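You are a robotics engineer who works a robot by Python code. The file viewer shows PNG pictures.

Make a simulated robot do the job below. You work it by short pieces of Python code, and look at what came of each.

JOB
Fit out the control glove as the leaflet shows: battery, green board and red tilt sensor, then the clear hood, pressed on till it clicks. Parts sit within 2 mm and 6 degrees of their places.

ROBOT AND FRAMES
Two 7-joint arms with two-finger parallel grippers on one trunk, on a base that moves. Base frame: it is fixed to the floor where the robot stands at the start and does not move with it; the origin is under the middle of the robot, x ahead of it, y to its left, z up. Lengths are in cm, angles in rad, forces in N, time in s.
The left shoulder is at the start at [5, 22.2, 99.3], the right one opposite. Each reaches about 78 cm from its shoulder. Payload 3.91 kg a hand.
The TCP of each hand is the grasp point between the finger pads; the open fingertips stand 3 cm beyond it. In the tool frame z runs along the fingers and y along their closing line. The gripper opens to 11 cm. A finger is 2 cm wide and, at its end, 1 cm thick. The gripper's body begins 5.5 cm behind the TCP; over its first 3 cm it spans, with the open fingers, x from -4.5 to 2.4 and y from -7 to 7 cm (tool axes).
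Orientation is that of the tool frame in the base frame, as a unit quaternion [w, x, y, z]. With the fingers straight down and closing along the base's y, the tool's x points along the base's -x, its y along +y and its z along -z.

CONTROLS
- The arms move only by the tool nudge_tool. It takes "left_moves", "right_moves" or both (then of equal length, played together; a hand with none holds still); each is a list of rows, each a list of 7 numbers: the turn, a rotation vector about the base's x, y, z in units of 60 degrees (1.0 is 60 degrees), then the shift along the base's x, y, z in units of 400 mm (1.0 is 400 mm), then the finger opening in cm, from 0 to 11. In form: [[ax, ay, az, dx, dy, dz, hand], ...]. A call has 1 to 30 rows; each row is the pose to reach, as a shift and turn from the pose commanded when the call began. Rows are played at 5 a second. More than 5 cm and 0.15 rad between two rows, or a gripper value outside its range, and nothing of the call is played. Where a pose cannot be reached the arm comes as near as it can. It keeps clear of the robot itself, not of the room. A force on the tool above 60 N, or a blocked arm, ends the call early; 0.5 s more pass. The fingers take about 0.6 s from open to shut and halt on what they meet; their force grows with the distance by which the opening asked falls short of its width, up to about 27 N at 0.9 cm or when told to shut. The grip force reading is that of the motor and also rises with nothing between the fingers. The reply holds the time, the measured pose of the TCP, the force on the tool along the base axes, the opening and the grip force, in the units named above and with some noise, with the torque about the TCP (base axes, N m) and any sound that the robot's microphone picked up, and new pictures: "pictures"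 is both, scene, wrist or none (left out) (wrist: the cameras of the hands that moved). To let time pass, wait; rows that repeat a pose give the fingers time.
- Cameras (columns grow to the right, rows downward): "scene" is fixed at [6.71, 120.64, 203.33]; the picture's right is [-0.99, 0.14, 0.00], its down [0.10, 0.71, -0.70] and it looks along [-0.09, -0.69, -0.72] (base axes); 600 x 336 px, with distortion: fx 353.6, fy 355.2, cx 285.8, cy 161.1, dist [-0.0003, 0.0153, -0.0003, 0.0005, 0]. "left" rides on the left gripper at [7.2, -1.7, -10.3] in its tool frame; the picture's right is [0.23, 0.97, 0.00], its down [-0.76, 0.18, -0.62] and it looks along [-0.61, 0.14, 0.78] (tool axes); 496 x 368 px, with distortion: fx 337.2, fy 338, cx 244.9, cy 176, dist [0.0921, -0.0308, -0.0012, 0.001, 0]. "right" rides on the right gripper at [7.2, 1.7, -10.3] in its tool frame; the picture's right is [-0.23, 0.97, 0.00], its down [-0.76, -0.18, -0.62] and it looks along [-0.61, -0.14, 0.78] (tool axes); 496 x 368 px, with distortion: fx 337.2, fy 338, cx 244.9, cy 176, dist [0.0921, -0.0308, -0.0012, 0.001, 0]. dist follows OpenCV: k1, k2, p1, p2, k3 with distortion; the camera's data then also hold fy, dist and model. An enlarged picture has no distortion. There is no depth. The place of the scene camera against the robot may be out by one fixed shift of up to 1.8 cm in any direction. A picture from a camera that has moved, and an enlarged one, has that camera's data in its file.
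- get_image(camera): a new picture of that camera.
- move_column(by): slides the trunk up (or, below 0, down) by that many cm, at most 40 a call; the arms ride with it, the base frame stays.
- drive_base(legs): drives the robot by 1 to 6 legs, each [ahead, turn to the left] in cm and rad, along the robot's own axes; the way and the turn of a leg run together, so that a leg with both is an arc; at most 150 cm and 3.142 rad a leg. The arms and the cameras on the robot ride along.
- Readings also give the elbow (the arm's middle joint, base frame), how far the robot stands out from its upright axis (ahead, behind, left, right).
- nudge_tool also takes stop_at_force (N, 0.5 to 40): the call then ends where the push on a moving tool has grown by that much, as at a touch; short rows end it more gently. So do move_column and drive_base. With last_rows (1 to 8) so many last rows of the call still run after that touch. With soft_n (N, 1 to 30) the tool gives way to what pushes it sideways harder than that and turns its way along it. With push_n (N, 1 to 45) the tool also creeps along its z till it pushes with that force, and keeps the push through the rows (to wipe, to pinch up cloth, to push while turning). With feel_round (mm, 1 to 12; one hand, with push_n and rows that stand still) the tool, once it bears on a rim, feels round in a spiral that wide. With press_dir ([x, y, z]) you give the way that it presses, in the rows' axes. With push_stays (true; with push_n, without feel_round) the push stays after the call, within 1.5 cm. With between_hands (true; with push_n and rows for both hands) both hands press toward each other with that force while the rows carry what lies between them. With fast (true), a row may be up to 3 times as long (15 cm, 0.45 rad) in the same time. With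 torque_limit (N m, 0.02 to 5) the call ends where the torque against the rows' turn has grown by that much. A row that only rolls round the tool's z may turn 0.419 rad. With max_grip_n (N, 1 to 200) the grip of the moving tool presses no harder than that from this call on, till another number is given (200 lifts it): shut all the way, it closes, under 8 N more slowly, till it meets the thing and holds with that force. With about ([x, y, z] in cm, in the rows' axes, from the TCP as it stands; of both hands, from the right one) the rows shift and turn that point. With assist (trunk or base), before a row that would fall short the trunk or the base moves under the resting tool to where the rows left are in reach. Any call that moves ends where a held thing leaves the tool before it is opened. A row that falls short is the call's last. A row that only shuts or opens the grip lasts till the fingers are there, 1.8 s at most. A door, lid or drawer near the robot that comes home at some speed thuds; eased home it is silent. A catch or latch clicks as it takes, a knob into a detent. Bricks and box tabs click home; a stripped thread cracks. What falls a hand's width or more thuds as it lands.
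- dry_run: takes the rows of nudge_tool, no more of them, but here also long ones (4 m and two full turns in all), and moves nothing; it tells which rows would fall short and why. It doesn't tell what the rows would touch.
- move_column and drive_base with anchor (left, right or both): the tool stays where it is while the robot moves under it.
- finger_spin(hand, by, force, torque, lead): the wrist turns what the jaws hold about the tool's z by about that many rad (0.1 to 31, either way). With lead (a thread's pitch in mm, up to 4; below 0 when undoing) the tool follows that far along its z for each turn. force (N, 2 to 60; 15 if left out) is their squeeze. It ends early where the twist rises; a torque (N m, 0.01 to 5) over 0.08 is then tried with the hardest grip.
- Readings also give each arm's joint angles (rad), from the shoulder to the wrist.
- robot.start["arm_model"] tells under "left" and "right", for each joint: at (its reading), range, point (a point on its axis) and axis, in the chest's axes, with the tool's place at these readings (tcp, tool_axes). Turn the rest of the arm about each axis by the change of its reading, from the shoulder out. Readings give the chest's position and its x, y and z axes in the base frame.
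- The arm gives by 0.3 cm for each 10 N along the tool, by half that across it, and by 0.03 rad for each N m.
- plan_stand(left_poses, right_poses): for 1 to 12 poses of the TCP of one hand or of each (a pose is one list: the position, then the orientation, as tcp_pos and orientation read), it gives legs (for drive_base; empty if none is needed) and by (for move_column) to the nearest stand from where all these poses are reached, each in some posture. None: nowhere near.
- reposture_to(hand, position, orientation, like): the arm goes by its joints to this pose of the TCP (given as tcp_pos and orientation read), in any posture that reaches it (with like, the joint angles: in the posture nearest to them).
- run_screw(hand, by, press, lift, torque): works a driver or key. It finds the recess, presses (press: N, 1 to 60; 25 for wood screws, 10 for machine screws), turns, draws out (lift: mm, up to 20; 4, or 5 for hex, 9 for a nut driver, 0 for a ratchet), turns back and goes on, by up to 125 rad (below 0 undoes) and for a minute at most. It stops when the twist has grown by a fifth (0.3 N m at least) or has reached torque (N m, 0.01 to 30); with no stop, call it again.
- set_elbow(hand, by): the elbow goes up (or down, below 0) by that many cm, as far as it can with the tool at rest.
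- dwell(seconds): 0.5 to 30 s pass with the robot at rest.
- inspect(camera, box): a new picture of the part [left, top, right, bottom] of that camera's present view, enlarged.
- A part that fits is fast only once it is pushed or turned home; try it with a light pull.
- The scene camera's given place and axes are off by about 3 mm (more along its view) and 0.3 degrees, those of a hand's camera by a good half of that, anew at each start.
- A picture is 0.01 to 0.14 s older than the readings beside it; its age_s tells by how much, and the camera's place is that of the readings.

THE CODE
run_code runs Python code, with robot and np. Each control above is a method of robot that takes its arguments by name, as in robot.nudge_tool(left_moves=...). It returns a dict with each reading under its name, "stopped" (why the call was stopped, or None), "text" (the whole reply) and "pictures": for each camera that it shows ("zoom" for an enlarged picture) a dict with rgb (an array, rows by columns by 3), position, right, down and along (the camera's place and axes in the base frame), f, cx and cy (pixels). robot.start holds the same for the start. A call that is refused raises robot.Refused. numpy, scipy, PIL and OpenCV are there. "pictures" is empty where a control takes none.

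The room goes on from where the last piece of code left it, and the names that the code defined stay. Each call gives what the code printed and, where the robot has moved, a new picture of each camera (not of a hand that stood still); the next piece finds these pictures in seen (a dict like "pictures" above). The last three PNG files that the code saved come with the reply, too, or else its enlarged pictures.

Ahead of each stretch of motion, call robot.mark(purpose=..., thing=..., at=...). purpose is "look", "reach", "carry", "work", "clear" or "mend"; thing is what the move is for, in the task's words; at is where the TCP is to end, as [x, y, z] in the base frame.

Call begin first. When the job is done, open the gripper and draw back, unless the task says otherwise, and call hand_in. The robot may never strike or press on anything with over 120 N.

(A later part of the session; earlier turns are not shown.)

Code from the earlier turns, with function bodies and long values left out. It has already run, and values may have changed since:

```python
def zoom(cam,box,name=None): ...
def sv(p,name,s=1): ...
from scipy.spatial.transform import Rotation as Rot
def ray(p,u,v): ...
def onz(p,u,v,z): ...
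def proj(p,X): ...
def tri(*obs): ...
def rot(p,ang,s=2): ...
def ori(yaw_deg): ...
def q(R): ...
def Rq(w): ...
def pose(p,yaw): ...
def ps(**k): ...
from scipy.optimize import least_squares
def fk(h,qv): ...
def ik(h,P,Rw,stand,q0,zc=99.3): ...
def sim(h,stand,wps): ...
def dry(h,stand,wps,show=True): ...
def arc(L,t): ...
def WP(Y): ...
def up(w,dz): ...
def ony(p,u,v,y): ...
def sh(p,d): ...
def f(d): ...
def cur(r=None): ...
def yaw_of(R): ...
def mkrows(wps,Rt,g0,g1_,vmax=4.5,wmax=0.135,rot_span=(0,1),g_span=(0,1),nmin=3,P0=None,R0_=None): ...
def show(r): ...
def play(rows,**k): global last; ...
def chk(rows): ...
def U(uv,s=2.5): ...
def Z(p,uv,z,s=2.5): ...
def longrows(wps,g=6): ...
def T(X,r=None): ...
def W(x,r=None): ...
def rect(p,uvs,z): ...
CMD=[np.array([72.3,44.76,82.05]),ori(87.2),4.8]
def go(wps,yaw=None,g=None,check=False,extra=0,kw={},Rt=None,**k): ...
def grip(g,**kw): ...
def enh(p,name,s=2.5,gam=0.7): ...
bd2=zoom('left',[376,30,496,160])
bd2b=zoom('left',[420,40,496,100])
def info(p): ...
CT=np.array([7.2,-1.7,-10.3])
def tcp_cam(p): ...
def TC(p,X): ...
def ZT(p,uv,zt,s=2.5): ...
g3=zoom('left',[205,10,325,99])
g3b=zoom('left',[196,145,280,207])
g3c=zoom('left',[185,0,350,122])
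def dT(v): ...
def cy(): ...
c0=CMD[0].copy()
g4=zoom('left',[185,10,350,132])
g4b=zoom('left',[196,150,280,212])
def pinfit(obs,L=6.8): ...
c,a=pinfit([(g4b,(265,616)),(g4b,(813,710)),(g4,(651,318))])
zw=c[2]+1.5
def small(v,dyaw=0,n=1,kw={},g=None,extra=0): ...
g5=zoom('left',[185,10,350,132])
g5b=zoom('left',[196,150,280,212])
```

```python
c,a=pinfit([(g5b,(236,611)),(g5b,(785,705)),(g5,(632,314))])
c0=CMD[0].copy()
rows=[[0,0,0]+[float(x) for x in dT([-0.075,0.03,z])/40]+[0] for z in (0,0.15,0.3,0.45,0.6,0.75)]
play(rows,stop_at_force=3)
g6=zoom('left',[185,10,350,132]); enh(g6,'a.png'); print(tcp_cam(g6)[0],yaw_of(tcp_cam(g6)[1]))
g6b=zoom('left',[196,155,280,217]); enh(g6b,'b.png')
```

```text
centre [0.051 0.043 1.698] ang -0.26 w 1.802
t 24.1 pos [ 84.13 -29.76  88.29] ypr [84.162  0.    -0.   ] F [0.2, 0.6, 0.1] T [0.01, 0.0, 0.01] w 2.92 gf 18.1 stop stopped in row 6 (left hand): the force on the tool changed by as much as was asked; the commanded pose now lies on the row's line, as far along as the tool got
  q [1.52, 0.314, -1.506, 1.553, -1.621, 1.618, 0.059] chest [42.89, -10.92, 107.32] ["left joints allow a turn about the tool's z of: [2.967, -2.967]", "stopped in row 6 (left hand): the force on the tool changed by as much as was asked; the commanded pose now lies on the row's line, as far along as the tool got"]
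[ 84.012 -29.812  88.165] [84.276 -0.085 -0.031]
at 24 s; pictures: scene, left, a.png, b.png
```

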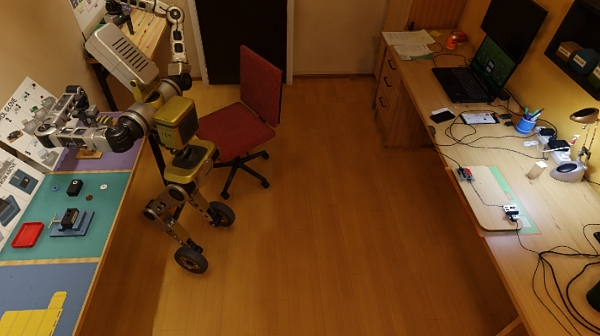

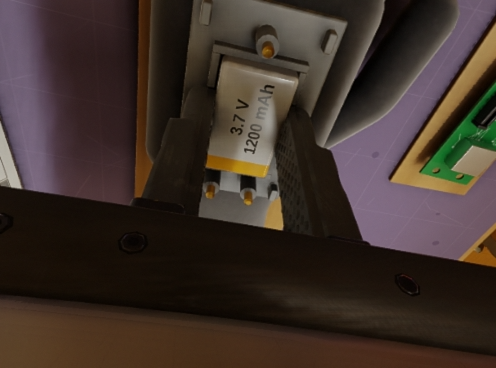

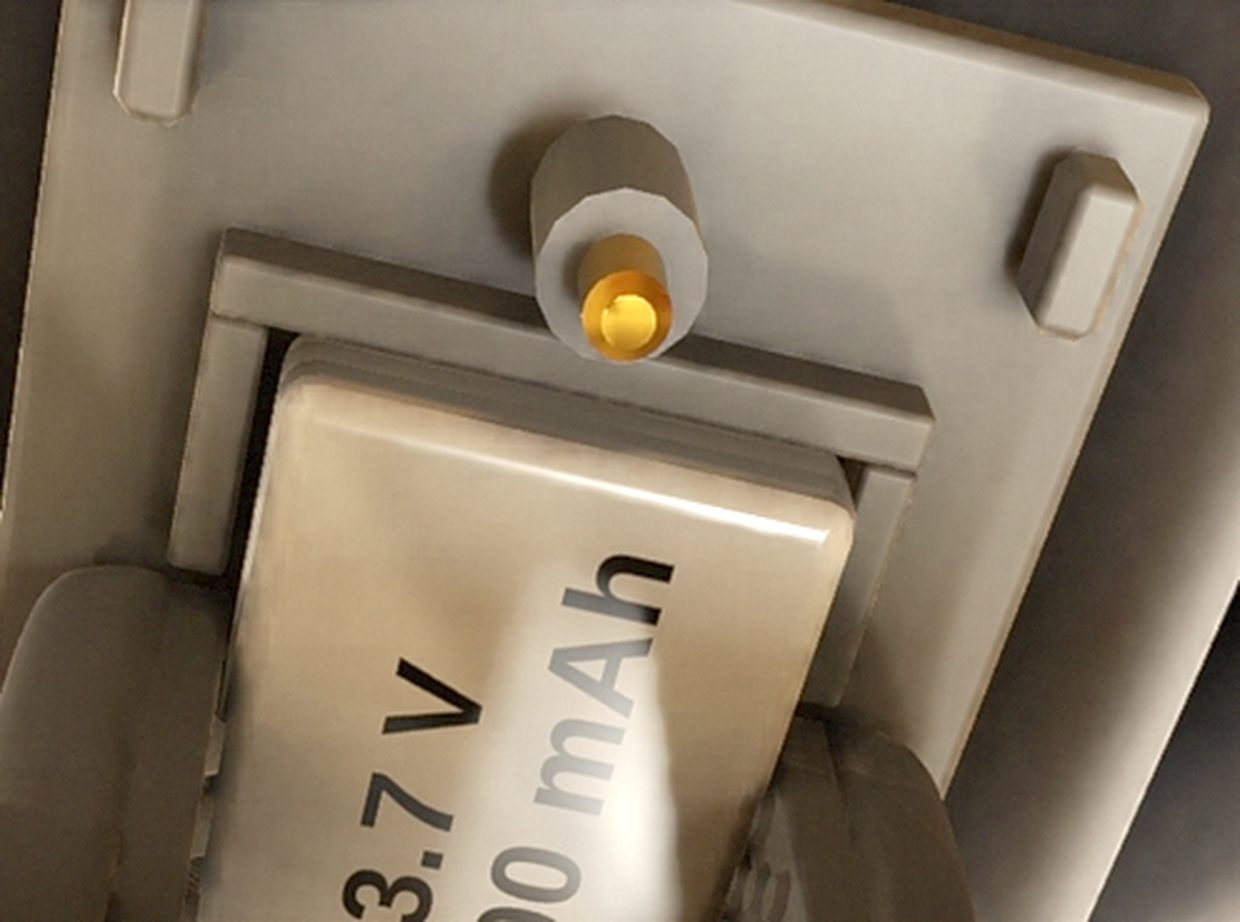

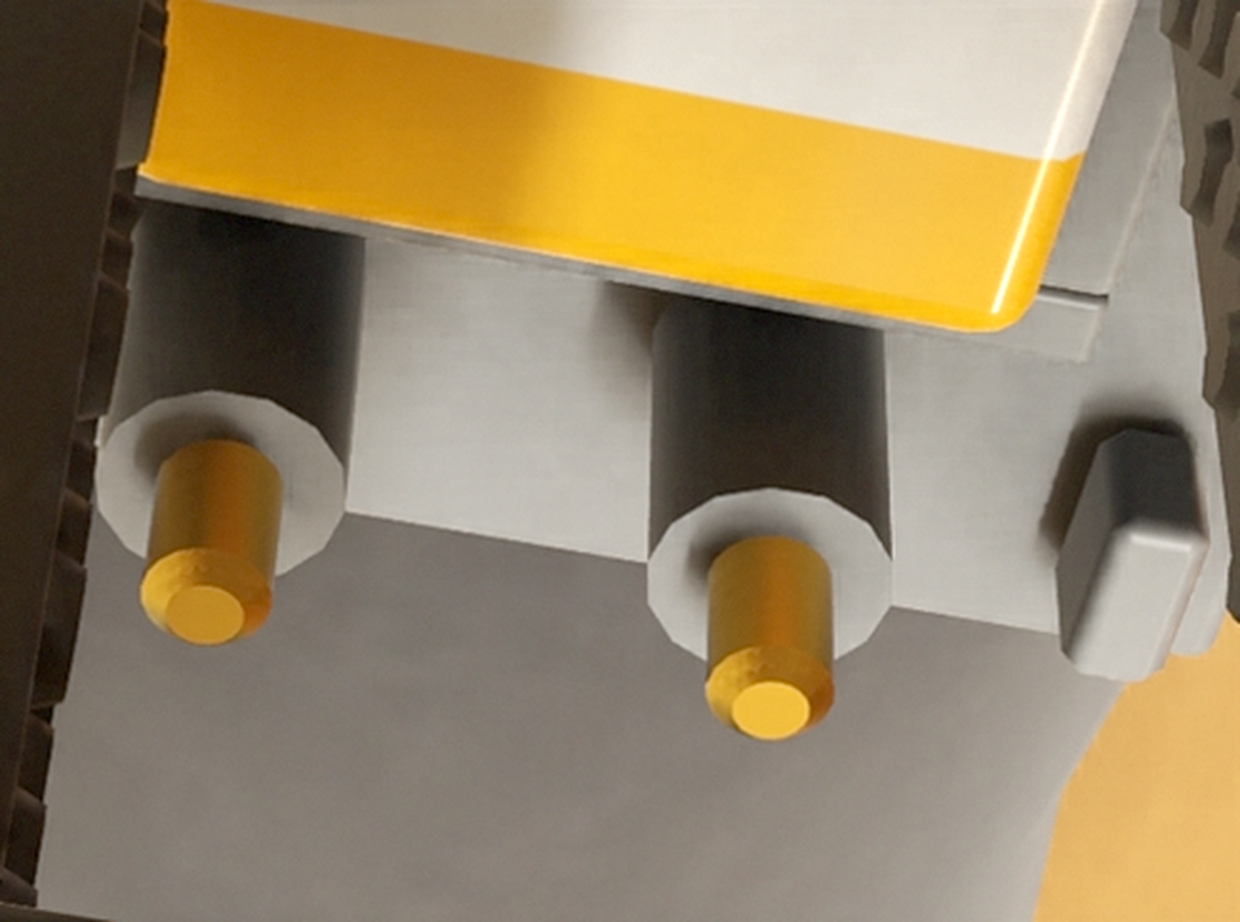

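```python
c,a=pinfit([(g6b,(205,615)),(g6b,(770,711)),(g6,(628,323))])
o,R=tcp_cam(g6);G=o+R.apply(c);print('glove pins centre',G,yaw_of(R)[0]-a)
cb,ab=pinfit([(bd2,(596,741)),(bd2,(739,782)),(bd2,(1115,162))]);o2,R2=tcp_cam(bd2);B=o2+R2.apply(cb);print('board',B,yaw_of(R2)[0]-ab)
CMD[0]=np.array([84.05,-29.82,88.22]);CMD[1]=ori(84.25)
if c[2]<1.33:
    robot.mark(purpose='clear',thing='battery',at=[84,-29.8,92])
    grip(4.2)
    robot.mark(purpose='reach',thing='green board',at=[float(B[0]),float(B[1]),82])
    go([[84.05,-29.82,90.2],[82,-29.6,92.5],[74,-28.5,91],[B[0],B[1],86]],yaw_of(R2)[0]-ab,5.5,check=True,vmax=3,g_span=(0.2,0.8))
    bd4=zoom('left',[150,0,370,163]); enh(bd4,'a.png'); print(tcp_cam(bd4)[0],yaw_of(tcp_cam(bd4)[1]))
```

```text
centre [ 0.17  -0.038  1.182] ang -0.27 w 1.797
glove pins centre [ 84.034 -29.985  86.983] 84.54174755619437
centre [-0.239 15.279 12.414] ang 4.22 w 1.8
board [ 68.783 -27.906  79.917] 80.09097588319489
t 24.7 pos [ 84.13 -29.76  88.29] ypr [84.162  0.    -0.   ] F [0.3, 0.0, 0.3] T [0.02, 0.03, 0.01] w 4.22 gf 0.1 stop None
  q [1.52, 0.314, -1.506, 1.553, -1.621, 1.618, 0.059] chest [42.89, -10.92, 107.32] ["left joints allow a turn about the tool's z of: [2.967, -2.967]"]
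10 every row is in reach
t 27.0 pos [ 68.78 -27.76  86.04] ypr [80.506 -0.162 -0.013] F [-0.2, 0.1, 0.5] T [0.01, -0.03, 0.02] w 5.42 gf 0.0 stop None
  q [1.475, 0.194, -1.564, 1.96, -1.663, 1.599, 0.524] chest [42.89, -10.92, 107.32] ["left joints allow a turn about the tool's z of: [3.491, -2.443]"]
[ 68.734 -27.929  86.005] [80.516 -0.193  0.053]
at 27 s; pictures: scene, left, a.png
```

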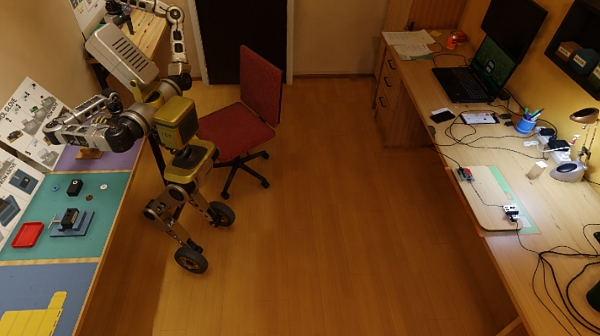

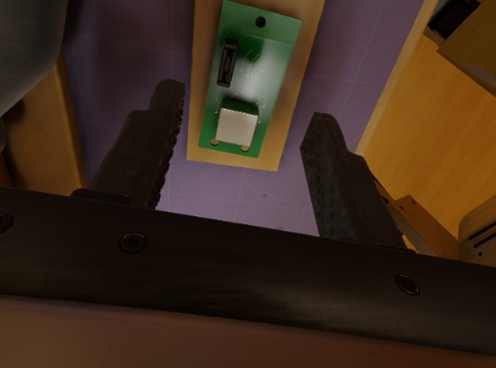

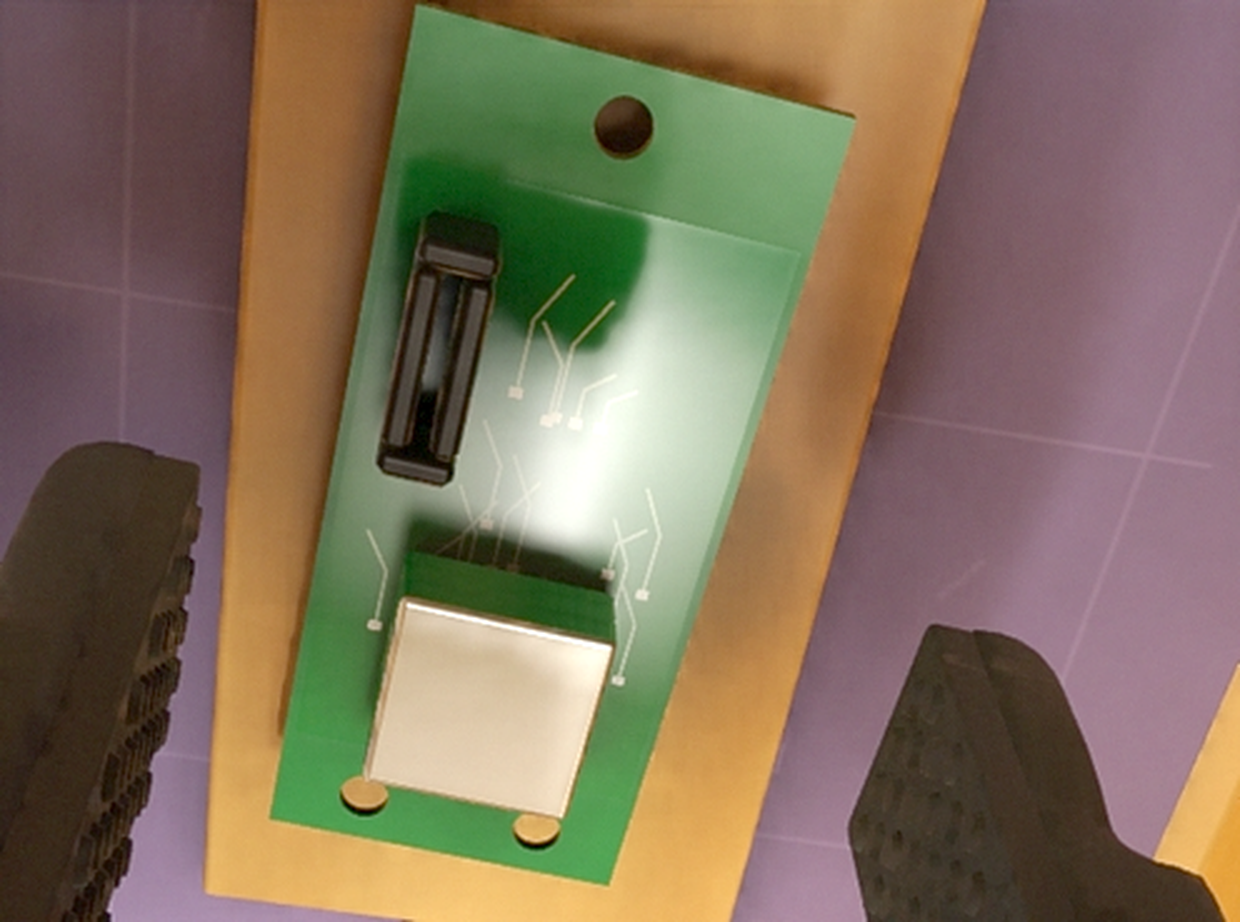

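```python
cb,ab=pinfit([(bd4,(364,795)),(bd4,(536.5,831)),(bd4,(624,127))])
def toloc(X,c,a): return Rot.from_euler('z',-a,degrees=True).apply(np.array(X)-c)
print('corners',toloc([ZT(bd4,uv,cb[2]) for uv in [(415,5),(855,119),(610,885),(271,819)]],cb,ab))
print('hole d',np.linalg.norm(ZT(bd4,(594,127),cb[2])-ZT(bd4,(654,127),cb[2])))
sk=zoom('left',[186,30,269,92]); enh(sk,'a.png',gam=0.5)
sk2=zoom('left',[215,0,305,67]); enh(sk2,'b.png')
sk3=zoom('left',[190,100,273,162]); enh(sk3,'c.png')
o,R=tcp_cam(bd4);print(o+R.apply(cb),yaw_of(R)[0]-ab)
```

```text
centre [-0.17  -0.086  6.161] ang 0.41 w 1.806
corners [[ 3.885 -1.816  0.   ]
 [ 3.893  1.795  0.   ]
 [-3.892  1.813  0.   ]
 [-3.9   -1.778  0.   ]]
hole d 0.48482399427130934
[ 68.868 -27.77   79.845] 80.10459640602181
at 27 s; pictures: a.png, b.png, c.png
```

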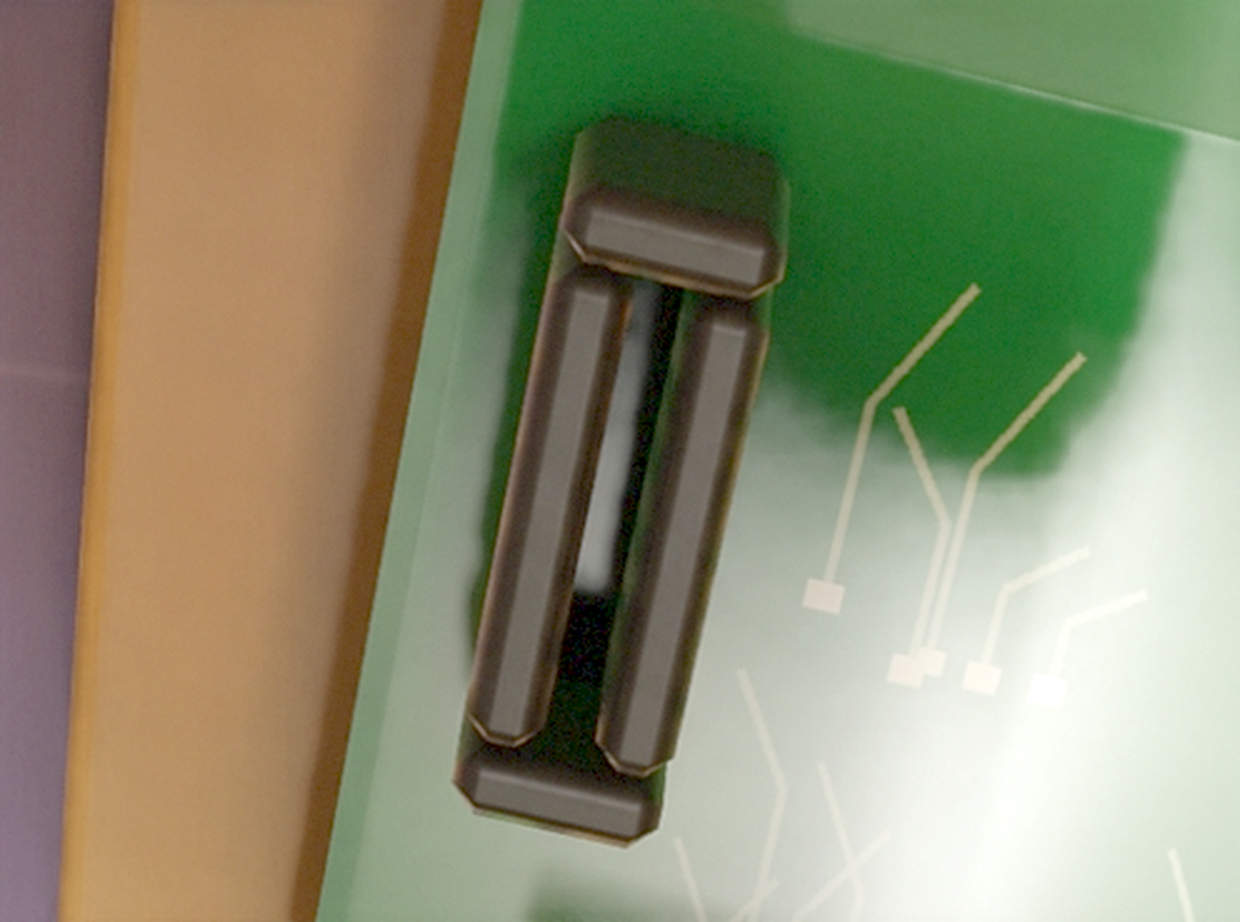

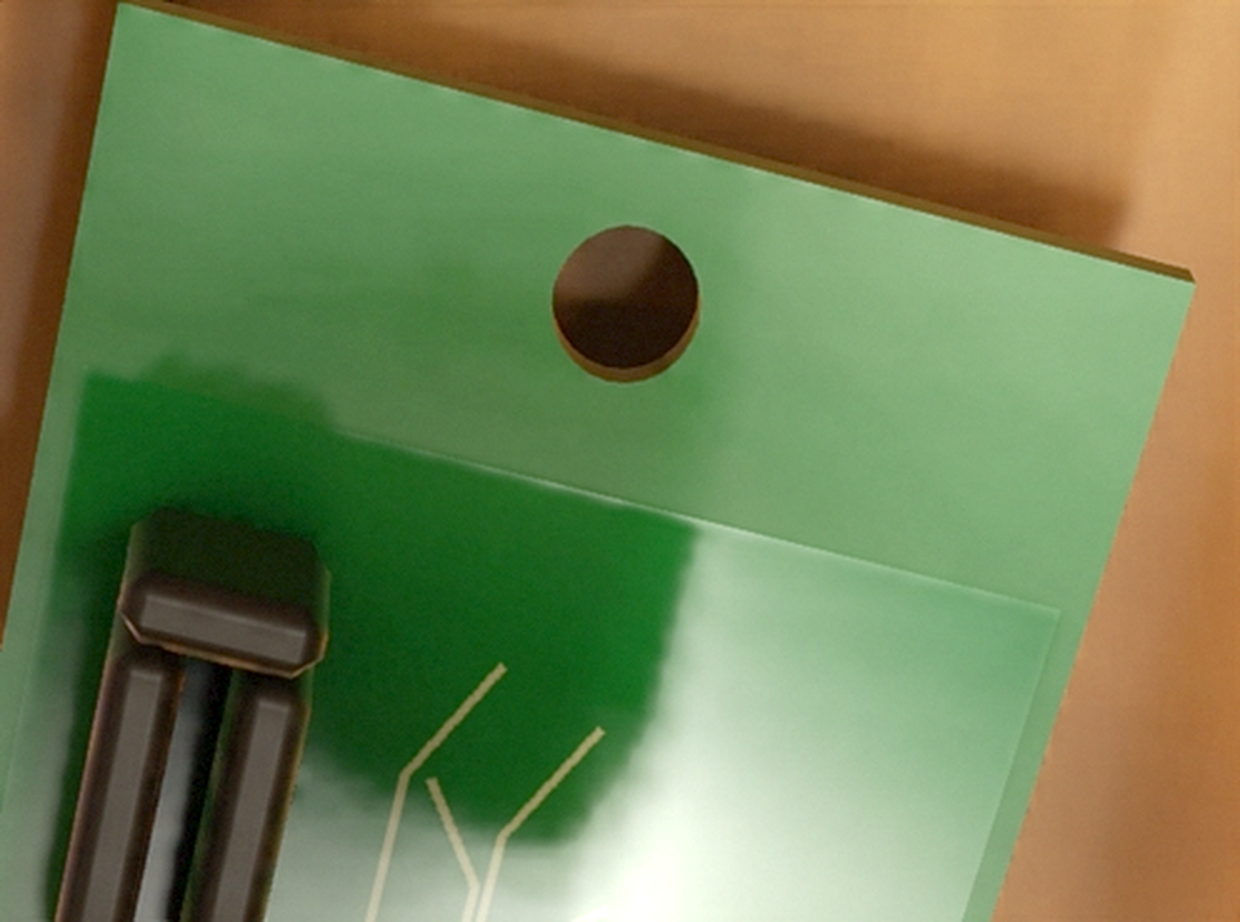

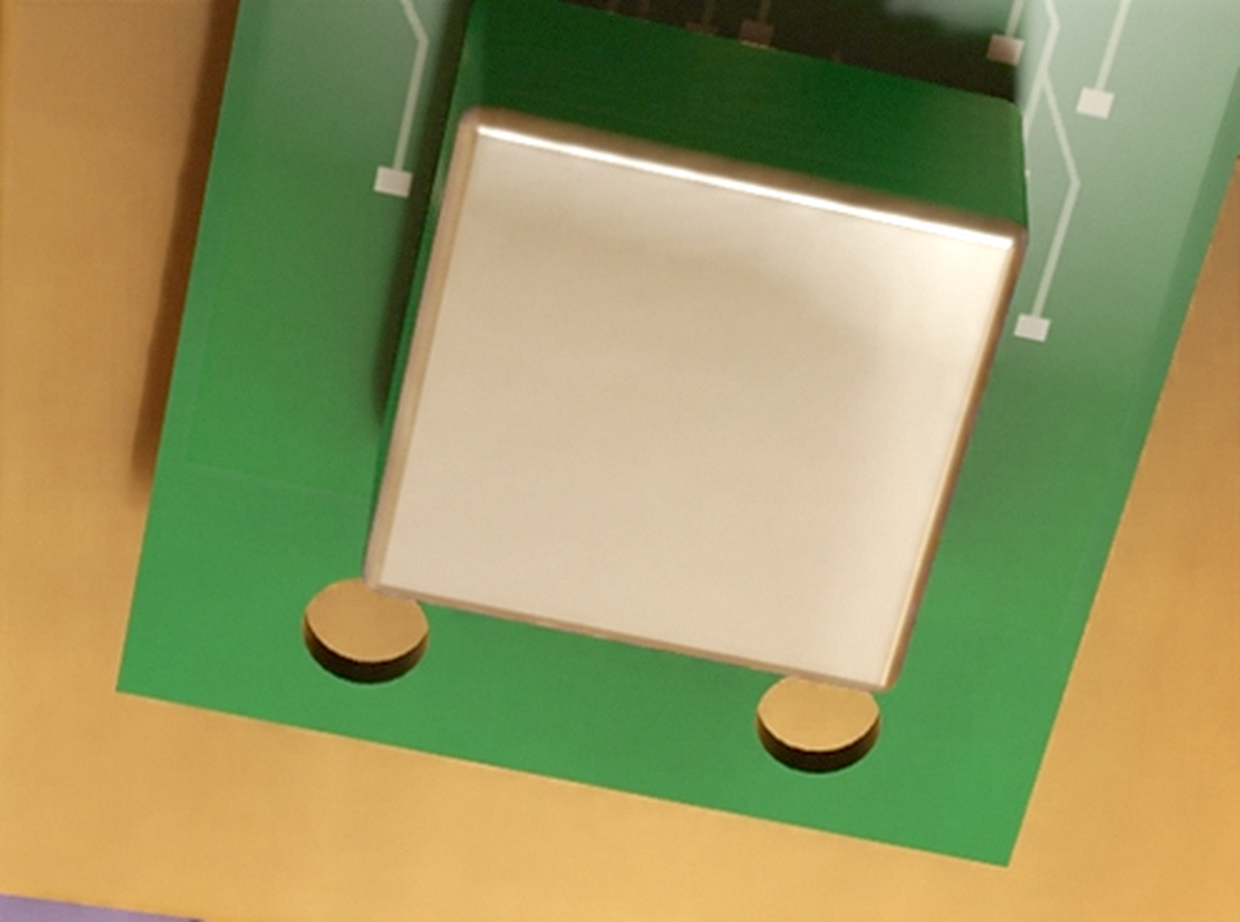

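```python
def rayT(p,uv,s=2.5):
    o,d=ray(p,*U(uv,s));return tcp_cam(p)[1].inv().apply(d)
def pnp(obs,x0=(0,0,3),tw=0.3,show_=True):
    # obs: (picture, uv, model point); pose in the tool frame
    D=np.array([rayT(p,uv) for p,uv,X in obs]);M=np.array([X for p,uv,X in obs],float)
    def f(x):
        P=Rot.from_rotvec(x[3:]).apply(M)+x[:3]-CT
        return np.r_[(np.cross(P/np.linalg.norm(P,axis=1)[:,None],D)*15).ravel(),tw*x[3:5]*10]
    s=least_squares(f,np.r_[x0,0,0,0])
    if show_: print('pos',s.x[:3],'rot deg',np.degrees(s.x[3:]),'res',np.linalg.norm(s.fun[:-2].reshape(-1,3),axis=1))
    return s.x[:3],Rot.from_rotvec(s.x[3:])
def tri_loc(*obs):
    A=np.zeros((3,3));b=np.zeros(3);rs=[]
    for p,uv,(t,R) in obs:
        o=R.inv().apply(CT-t);d=R.inv().apply(rayT(p,uv));M=np.eye(3)-np.outer(d,d);A+=M;b+=M@o;rs.append((o,M))
    X=np.linalg.solve(A,b);return X,round(float(np.linalg.norm(rs[0][1]@(X-rs[0][0]))),3)
def on_loc(p,uv,ps_,val,ax=2):
    t,R=ps_;o=R.inv().apply(CT-t);d=R.inv().apply(rayT(p,uv));return o+d*(val-o[ax])/d[ax]
P4=pnp([(sk2,(626,303),(3.4,0,0)),(sk2,(118,3),(3.9,-1.8,0)),(sk2,(1195,283),(3.9,1.8,0)),(sk3,(117,691),(-3.9,-1.8,0)),(sk3,(1008,866),(-3.9,1.8,0)),(sk3,(366,630),(-3.4,-.9,0)),(sk3,(819,722),(-3.4,.9,0))],tw=0.01)
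P2=pnp([(bd2,(596,741),(-3.4,-.9,0)),(bd2,(739,782),(-3.4,.9,0)),(bd2b,(1114,186),(3.4,0,0)),(bd2,(988,49),(3.9,-1.8,0)),(bd2,(500,755),(-3.9,-1.8,0)),(bd2,(781,839),(-3.9,1.8,0))],x0=(0,15,12),tw=0.01)
for n,A,B in [('near end top',(671,252),(816,420)),('far end top',(557,806),(535,797)),('left wall near',(589,292),(733,440)),('right wall near',(729,325),(820,470)),('left wall far',(510,733),(520,742)),('right wall far',(640,763),(606,768))]: print(n,tri_loc((sk,A,P4),(bd2b,B,P2)))
print('can',tri_loc((sk3,(478,129),P4),(bd2,(796,565),P2)),tri_loc((sk3,(885,685),P4),(bd2,(832,767),P2)))
robot.mark(purpose='reach',thing='green board',at=[68.86,-27.78,82.2])
go([[68.87,-27.77,84],[68.87,-27.77,82.2]],80.0,4.8,vmax=1.6)
bd5=zoom('left',[130,10,390,203]); enh(bd5,'a.png'); print(tcp_cam(bd5)[0],yaw_of(tcp_cam(bd5)[1]))
```

```text
pos [-0.168 -0.084  6.135] rot deg [-0.122  0.231  0.35 ] res [0.004 0.003 0.001 0.003 0.002 0.003 0.002]
pos [-0.261 15.337 12.487] rot deg [-0.365 -0.17   4.295] res [0.009 0.003 0.003 0.003 0.008 0.002]
near end top (array([ 2.302, -1.104, -0.801]), 0.004)
far end top (array([ 0.474, -1.098, -0.766]), 0.004)
left wall near (array([ 2.104, -1.321, -0.721]), 0.001)
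right wall near (array([ 2.107, -0.883, -0.729]), 0.0)
left wall far (array([ 0.661, -1.293, -0.714]), 0.005)
right wall far (array([ 0.674, -0.865, -0.739]), 0.009)
can (array([-0.67 , -0.933, -0.995]), 0.002) (array([-2.562,  0.952, -0.941]), 0.003)
t 28.2 pos [ 68.77 -27.53  82.31] ypr [80.183 -0.161 -0.014] F [0.3, 0.1, -0.9] T [0.01, -0.01, 0.0] w 4.84 gf 0.0 stop None
  q [1.41, 0.201, -1.635, 1.951, -1.752, 1.543, 0.51] chest [42.89, -10.92, 107.32] ["left joints allow a turn about the tool's z of: [3.491, -2.618]"]
[ 68.744 -27.723  82.296] [80.287 -0.085  0.132]
at 28 s; pictures: scene, left, a.png
```

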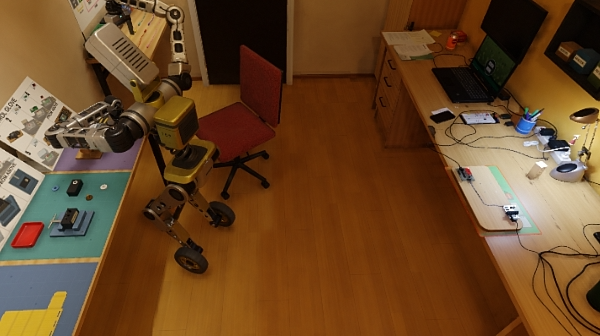

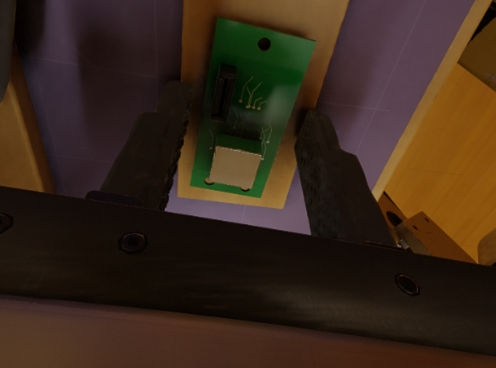

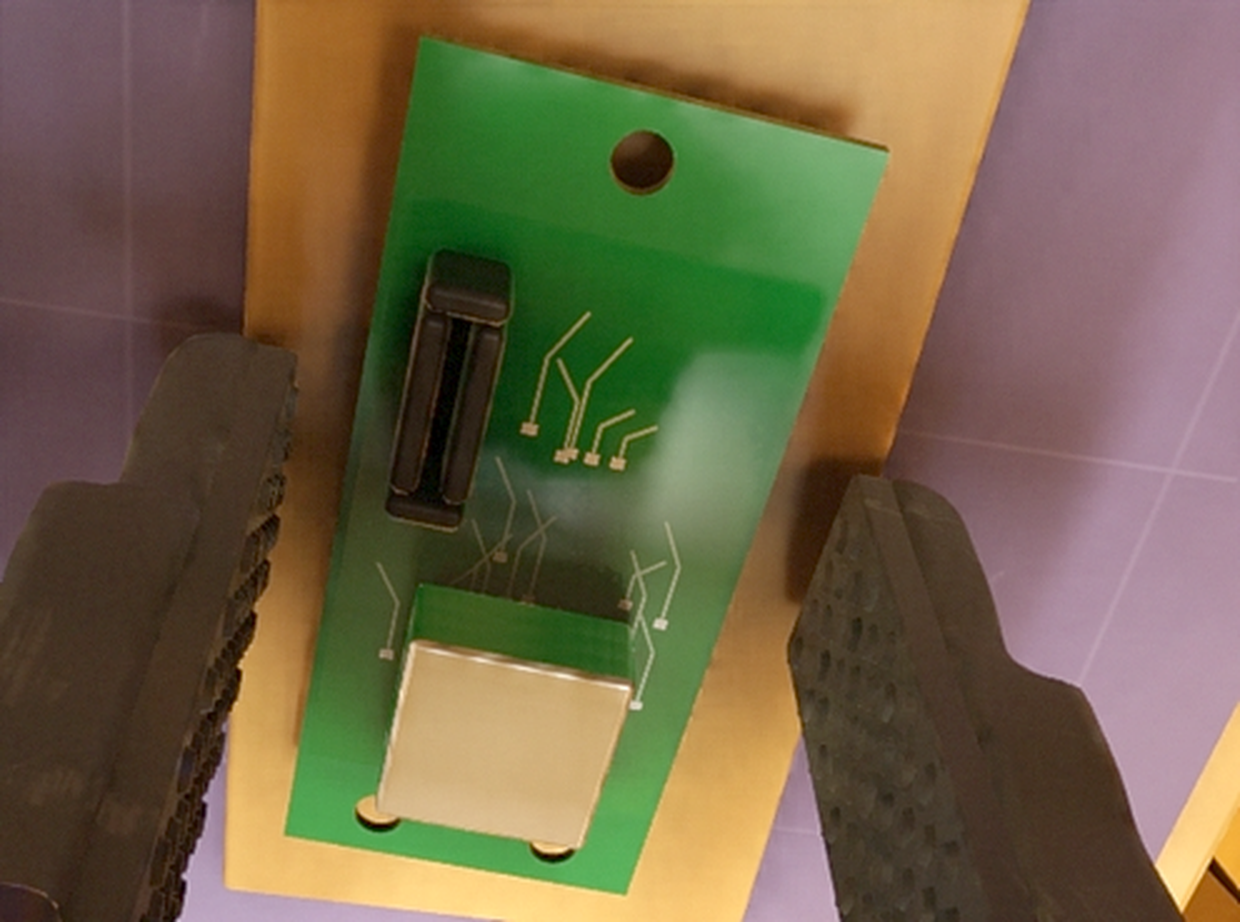

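```python
P5=pnp([(bd5,(642,162),(3.4,0,0)),(bd5,(421,39),(3.9,-1.8,0)),(bd5,(889,152),(3.9,1.8,0)),(bd5,(285,835),(-3.9,-1.8,0)),(bd5,(627,894),(-3.9,1.8,0))],tw=0.01)
if abs(P5[0][1])<0.2 and 2.1<P5[0][2]<2.55:
    grip(0,max_grip_n=22)
    bd6=zoom('left',[130,10,390,203]); enh(bd6,'a.png')
```

```text
pos [ 0.053 -0.114  2.378] rot deg [ 0.15   0.109 -0.02 ] res [0.009 0.009 0.003 0.002 0.002]
t 28.9 pos [ 68.76 -27.53  82.29] ypr [80.183 -0.161 -0.014] F [0.1, 0.3, 0.5] T [-0.03, -0.02, -0.03] w 3.5 gf 20.6 stop None
  q [1.41, 0.201, -1.635, 1.951, -1.752, 1.541, 0.51] chest [42.89, -10.92, 107.32] ["left joints allow a turn about the tool's z of: [3.491, -2.618]"]
at 29 s; pictures: scene, left, a.png
```

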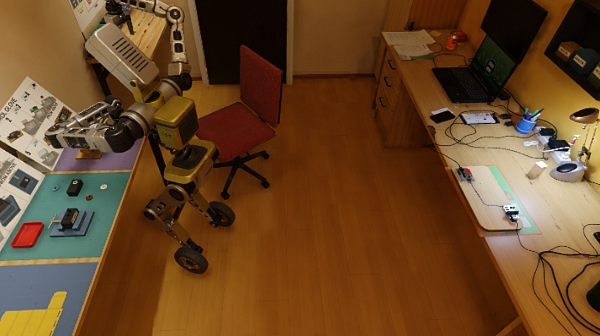

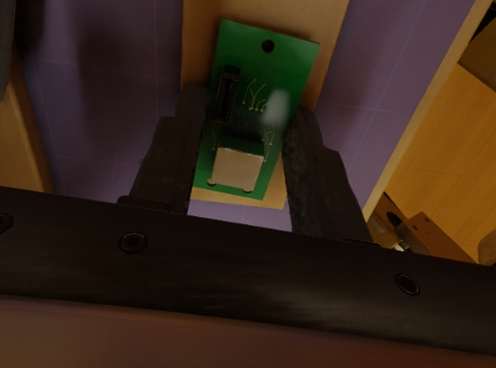

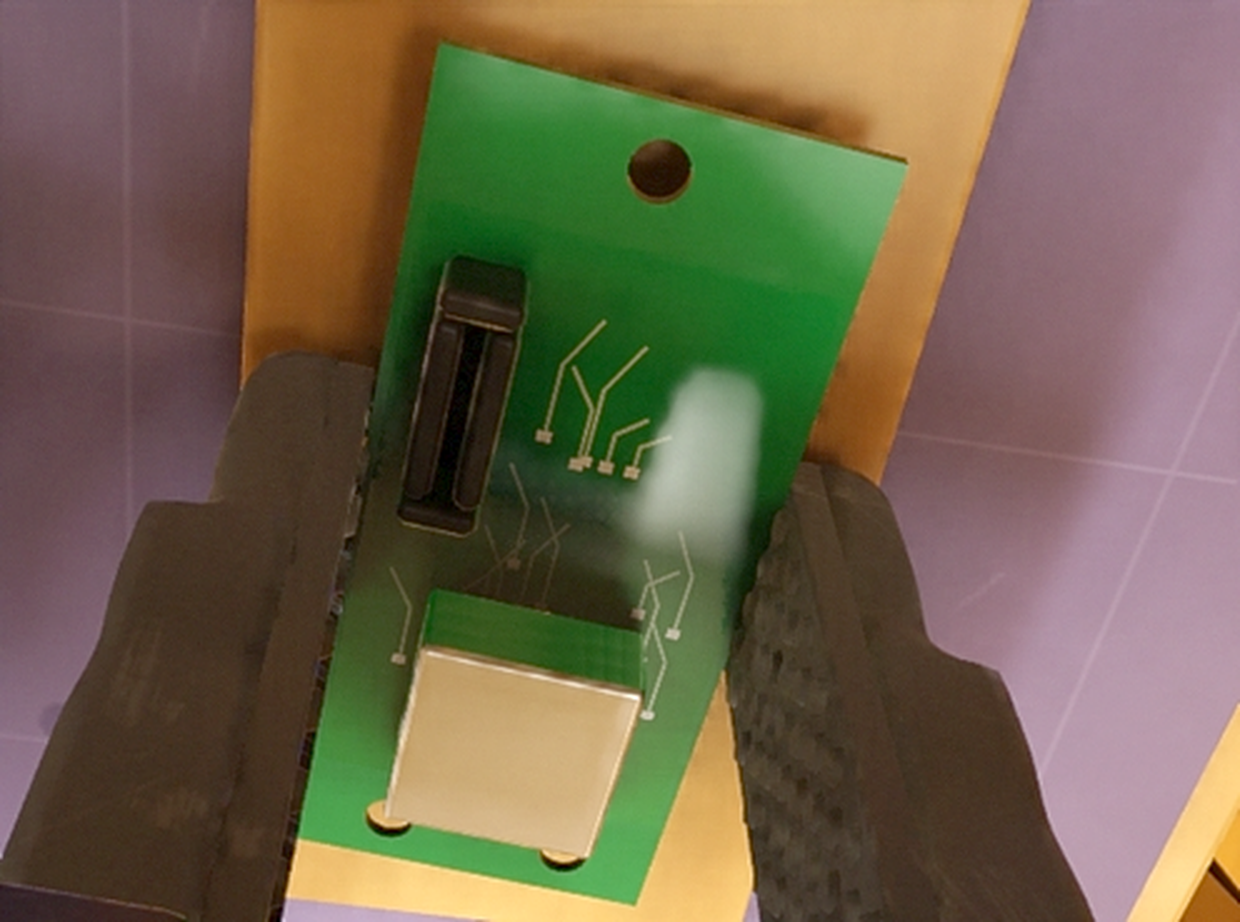

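```python
P6=pnp([(bd6,(660,171),(3.4,0,0)),(bd6,(440,44),(3.9,-1.8,0)),(bd6,(907,163),(3.9,1.8,0)),(bd6,(637,904),(-3.9,1.8,0))],tw=0.05)
robot.mark(purpose='carry',thing='green board',at=[84.04,-29.95,88.95])
go([[68.95,-27.8,85],[72,-28.3,90],[79,-29.4,92.3],[83.6,-29.9,91.7],[84.04,-29.95,90.5]],84.5,check=True,vmax=3,rot_span=(0.2,0.9))
g7=zoom('left',[185,0,350,122]); enh(g7,'a.png'); print(tcp_cam(g7)[0],yaw_of(tcp_cam(g7)[1]))
g7b=zoom('left',[180,135,295,220]); enh(g7b,'b.png')
```

```text
pos [0.04  0.011 2.311] rot deg [-0.646 -0.128  0.252] res [0.003 0.001 0.004 0.002]
11 every row is in reach
t 31.5 pos [ 84.21 -29.87  90.58] ypr [84.486  0.077  0.085] F [0.6, 0.1, -0.3] T [-0.01, 0.0, 0.02] w 3.5 gf 20.2 stop None
  q [1.555, 0.309, -1.475, 1.541, -1.588, 1.66, 0.059] chest [42.89, -10.92, 107.32] ["left joints allow a turn about the tool's z of: [2.967, -2.967]"]
[ 84.029 -29.935  90.648] [84.689  0.083  0.049]
at 31 s; pictures: scene, left, a.png, b.png
```

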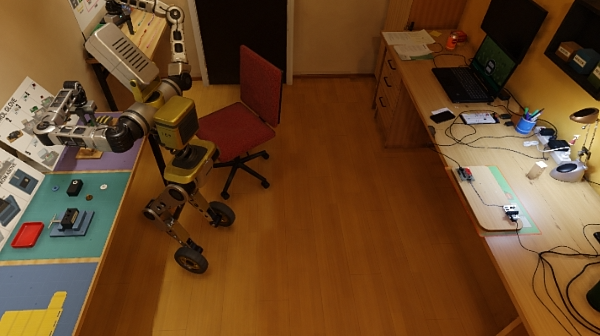

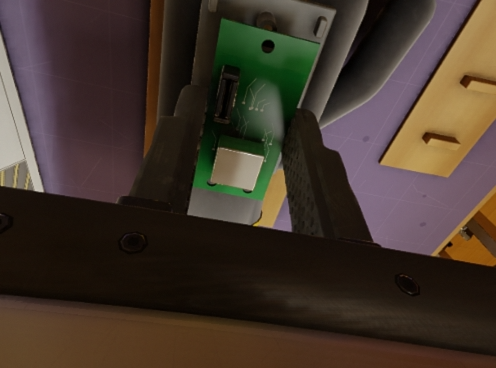

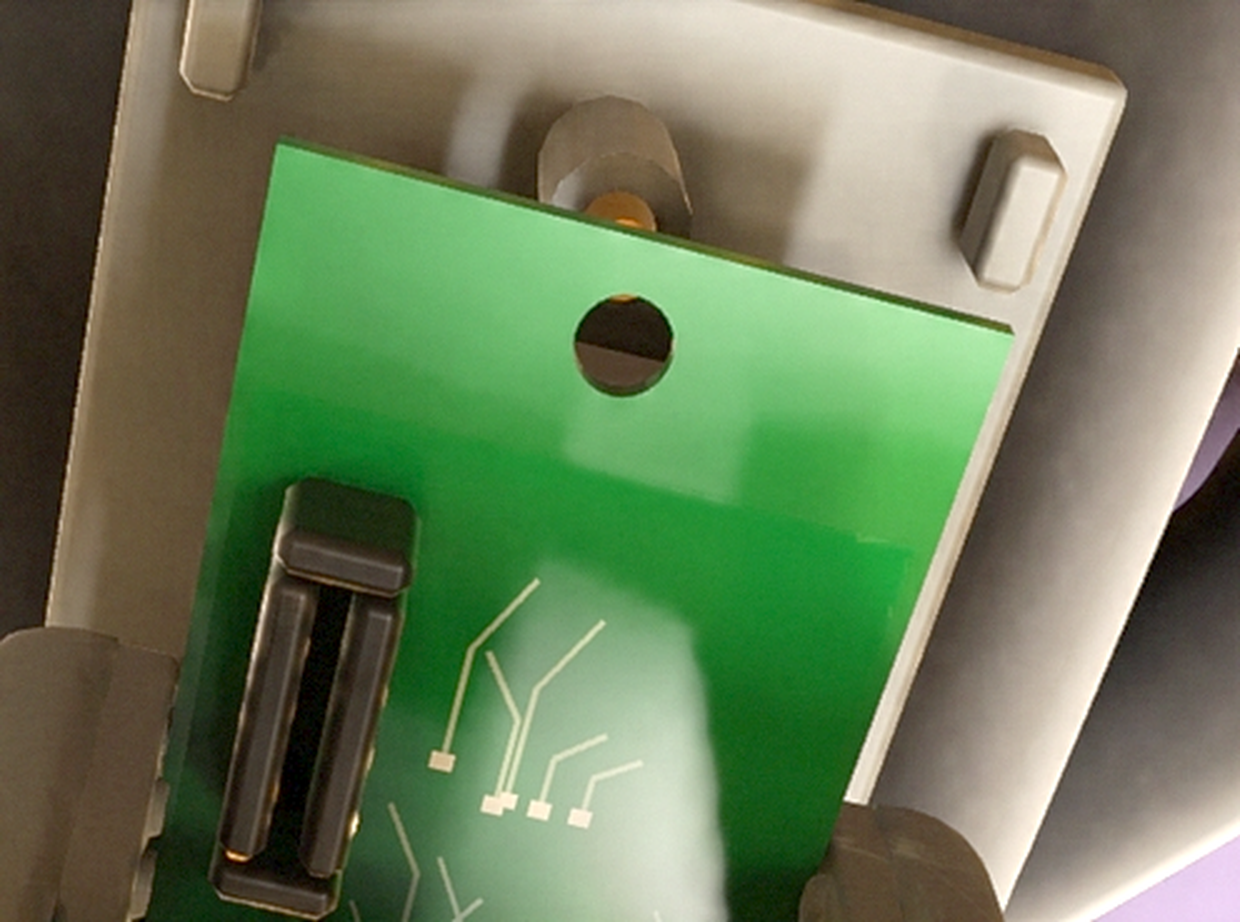

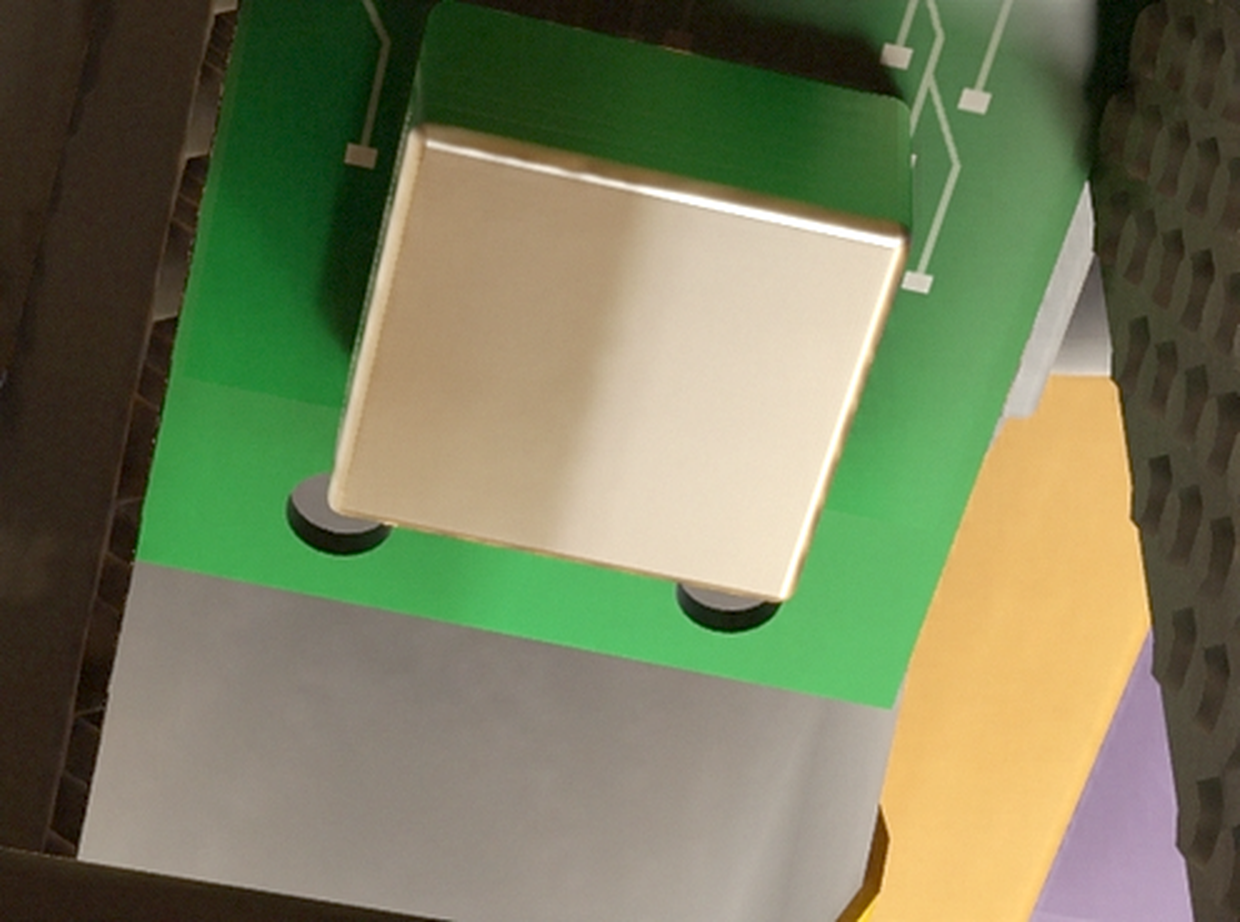

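```python
PIN=[(-3.4,-.9,0),(-3.4,.9,0),(3.4,0,0)]
PG3=pnp([(g3b,(195,610),PIN[0]),(g3b,(736,708),PIN[1]),(g3,(631,388),PIN[2])],tw=3)
GF=dict(nr=on_loc(g3c,(1164,160),PG3,1.95),fr=on_loc(g3b,(1158,677),PG3,1.95),ll=on_loc(g3c,(176,166),PG3,1.4),rl=on_loc(g3c,(1036,380),PG3,1.4),st=on_loc(g3c,(609,230),PG3,0.6),sb=on_loc(g3c,(600,163),PG3,1.9))
print(GF)
PG7=pnp([(g7,(1128,93),GF['nr']),(g7b,(1030,418),GF['fr']),(g7,(229,99),GF['ll']),(g7,(1010,291),GF['rl']),(g7,(616,153),GF['st']),(g7,(609,96),GF['sb'])],tw=3)
PB=pnp([(g7,(624,345),(3.4,0,0)),(g7,(277,144),(3.9,-1.8,0)),(g7,(1014,335),(3.9,1.8,0)),(g7b,(892,710),(-3.9,1.8,0)),(g7b,(339,513),(-3.4,-.9,0)),(g7b,(729,593),(-3.4,.9,0))],tw=0.02)
def cmp(PG,PB):
    A=PG[1].apply(PIN)+PG[0];B=PB[1].apply(np.array(PIN)+[0,0,.16])+PB[0];print('pin - hole\n',A-B);return A-B
d=cmp(PG7,PB)
```

```text
pos [ 0.069 -0.087  1.993] rot deg [-0.    -0.     0.315] res [0.002 0.002 0.   ]
{'nr': array([4.462, 2.812, 1.95 ]), 'fr': array([-4.551,  2.822,  1.95 ]), 'll': array([ 3.385, -2.197,  1.4  ]), 'rl': array([3.384, 2.418, 1.4  ]), 'st': array([ 3.799, -0.087,  0.6  ]), 'sb': array([ 3.775, -0.064,  1.9  ])}
pos [0.048 0.075 3.61 ] rot deg [-0.002  0.     0.073] res [0.016 0.002 0.016 0.013 0.02  0.01 ]
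pos [0.054 0.    2.275] rot deg [-1.945  0.196  0.278] res [0.005 0.005 0.001 0.003 0.005 0.001]
pin - hole
 [[-0.009  0.081  1.133]
 [-0.003  0.082  1.194]
 [-0.006  0.057  1.188]]
at 31 s; pictures: none, as the robot has not moved
```

```python
small([0,0.06,1.0],0.1,n=3)
g8=zoom('left',[185,0,350,122]); enh(g8,'a.png'); print(tcp_cam(g8)[0],yaw_of(tcp_cam(g8)[1]))
g8b=zoom('left',[180,135,295,220]); enh(g8b,'b.png')
```

```text
t 32.3 pos [ 84.03 -29.86  89.65] ypr [84.486  0.077  0.085] F [0.3, 0.0, 0.3] T [-0.02, -0.01, 0.01] w 3.5 gf 20.8 stop None
  q [1.538, 0.309, -1.487, 1.548, -1.604, 1.644, 0.065] chest [42.89, -10.92, 107.32] ["left joints allow a turn about the tool's z of: [2.967, -2.967]"]
[ 84.017 -29.897  89.534] [84.594  0.162  0.085]
at 32 s; pictures: scene, left, a.png, b.png
```

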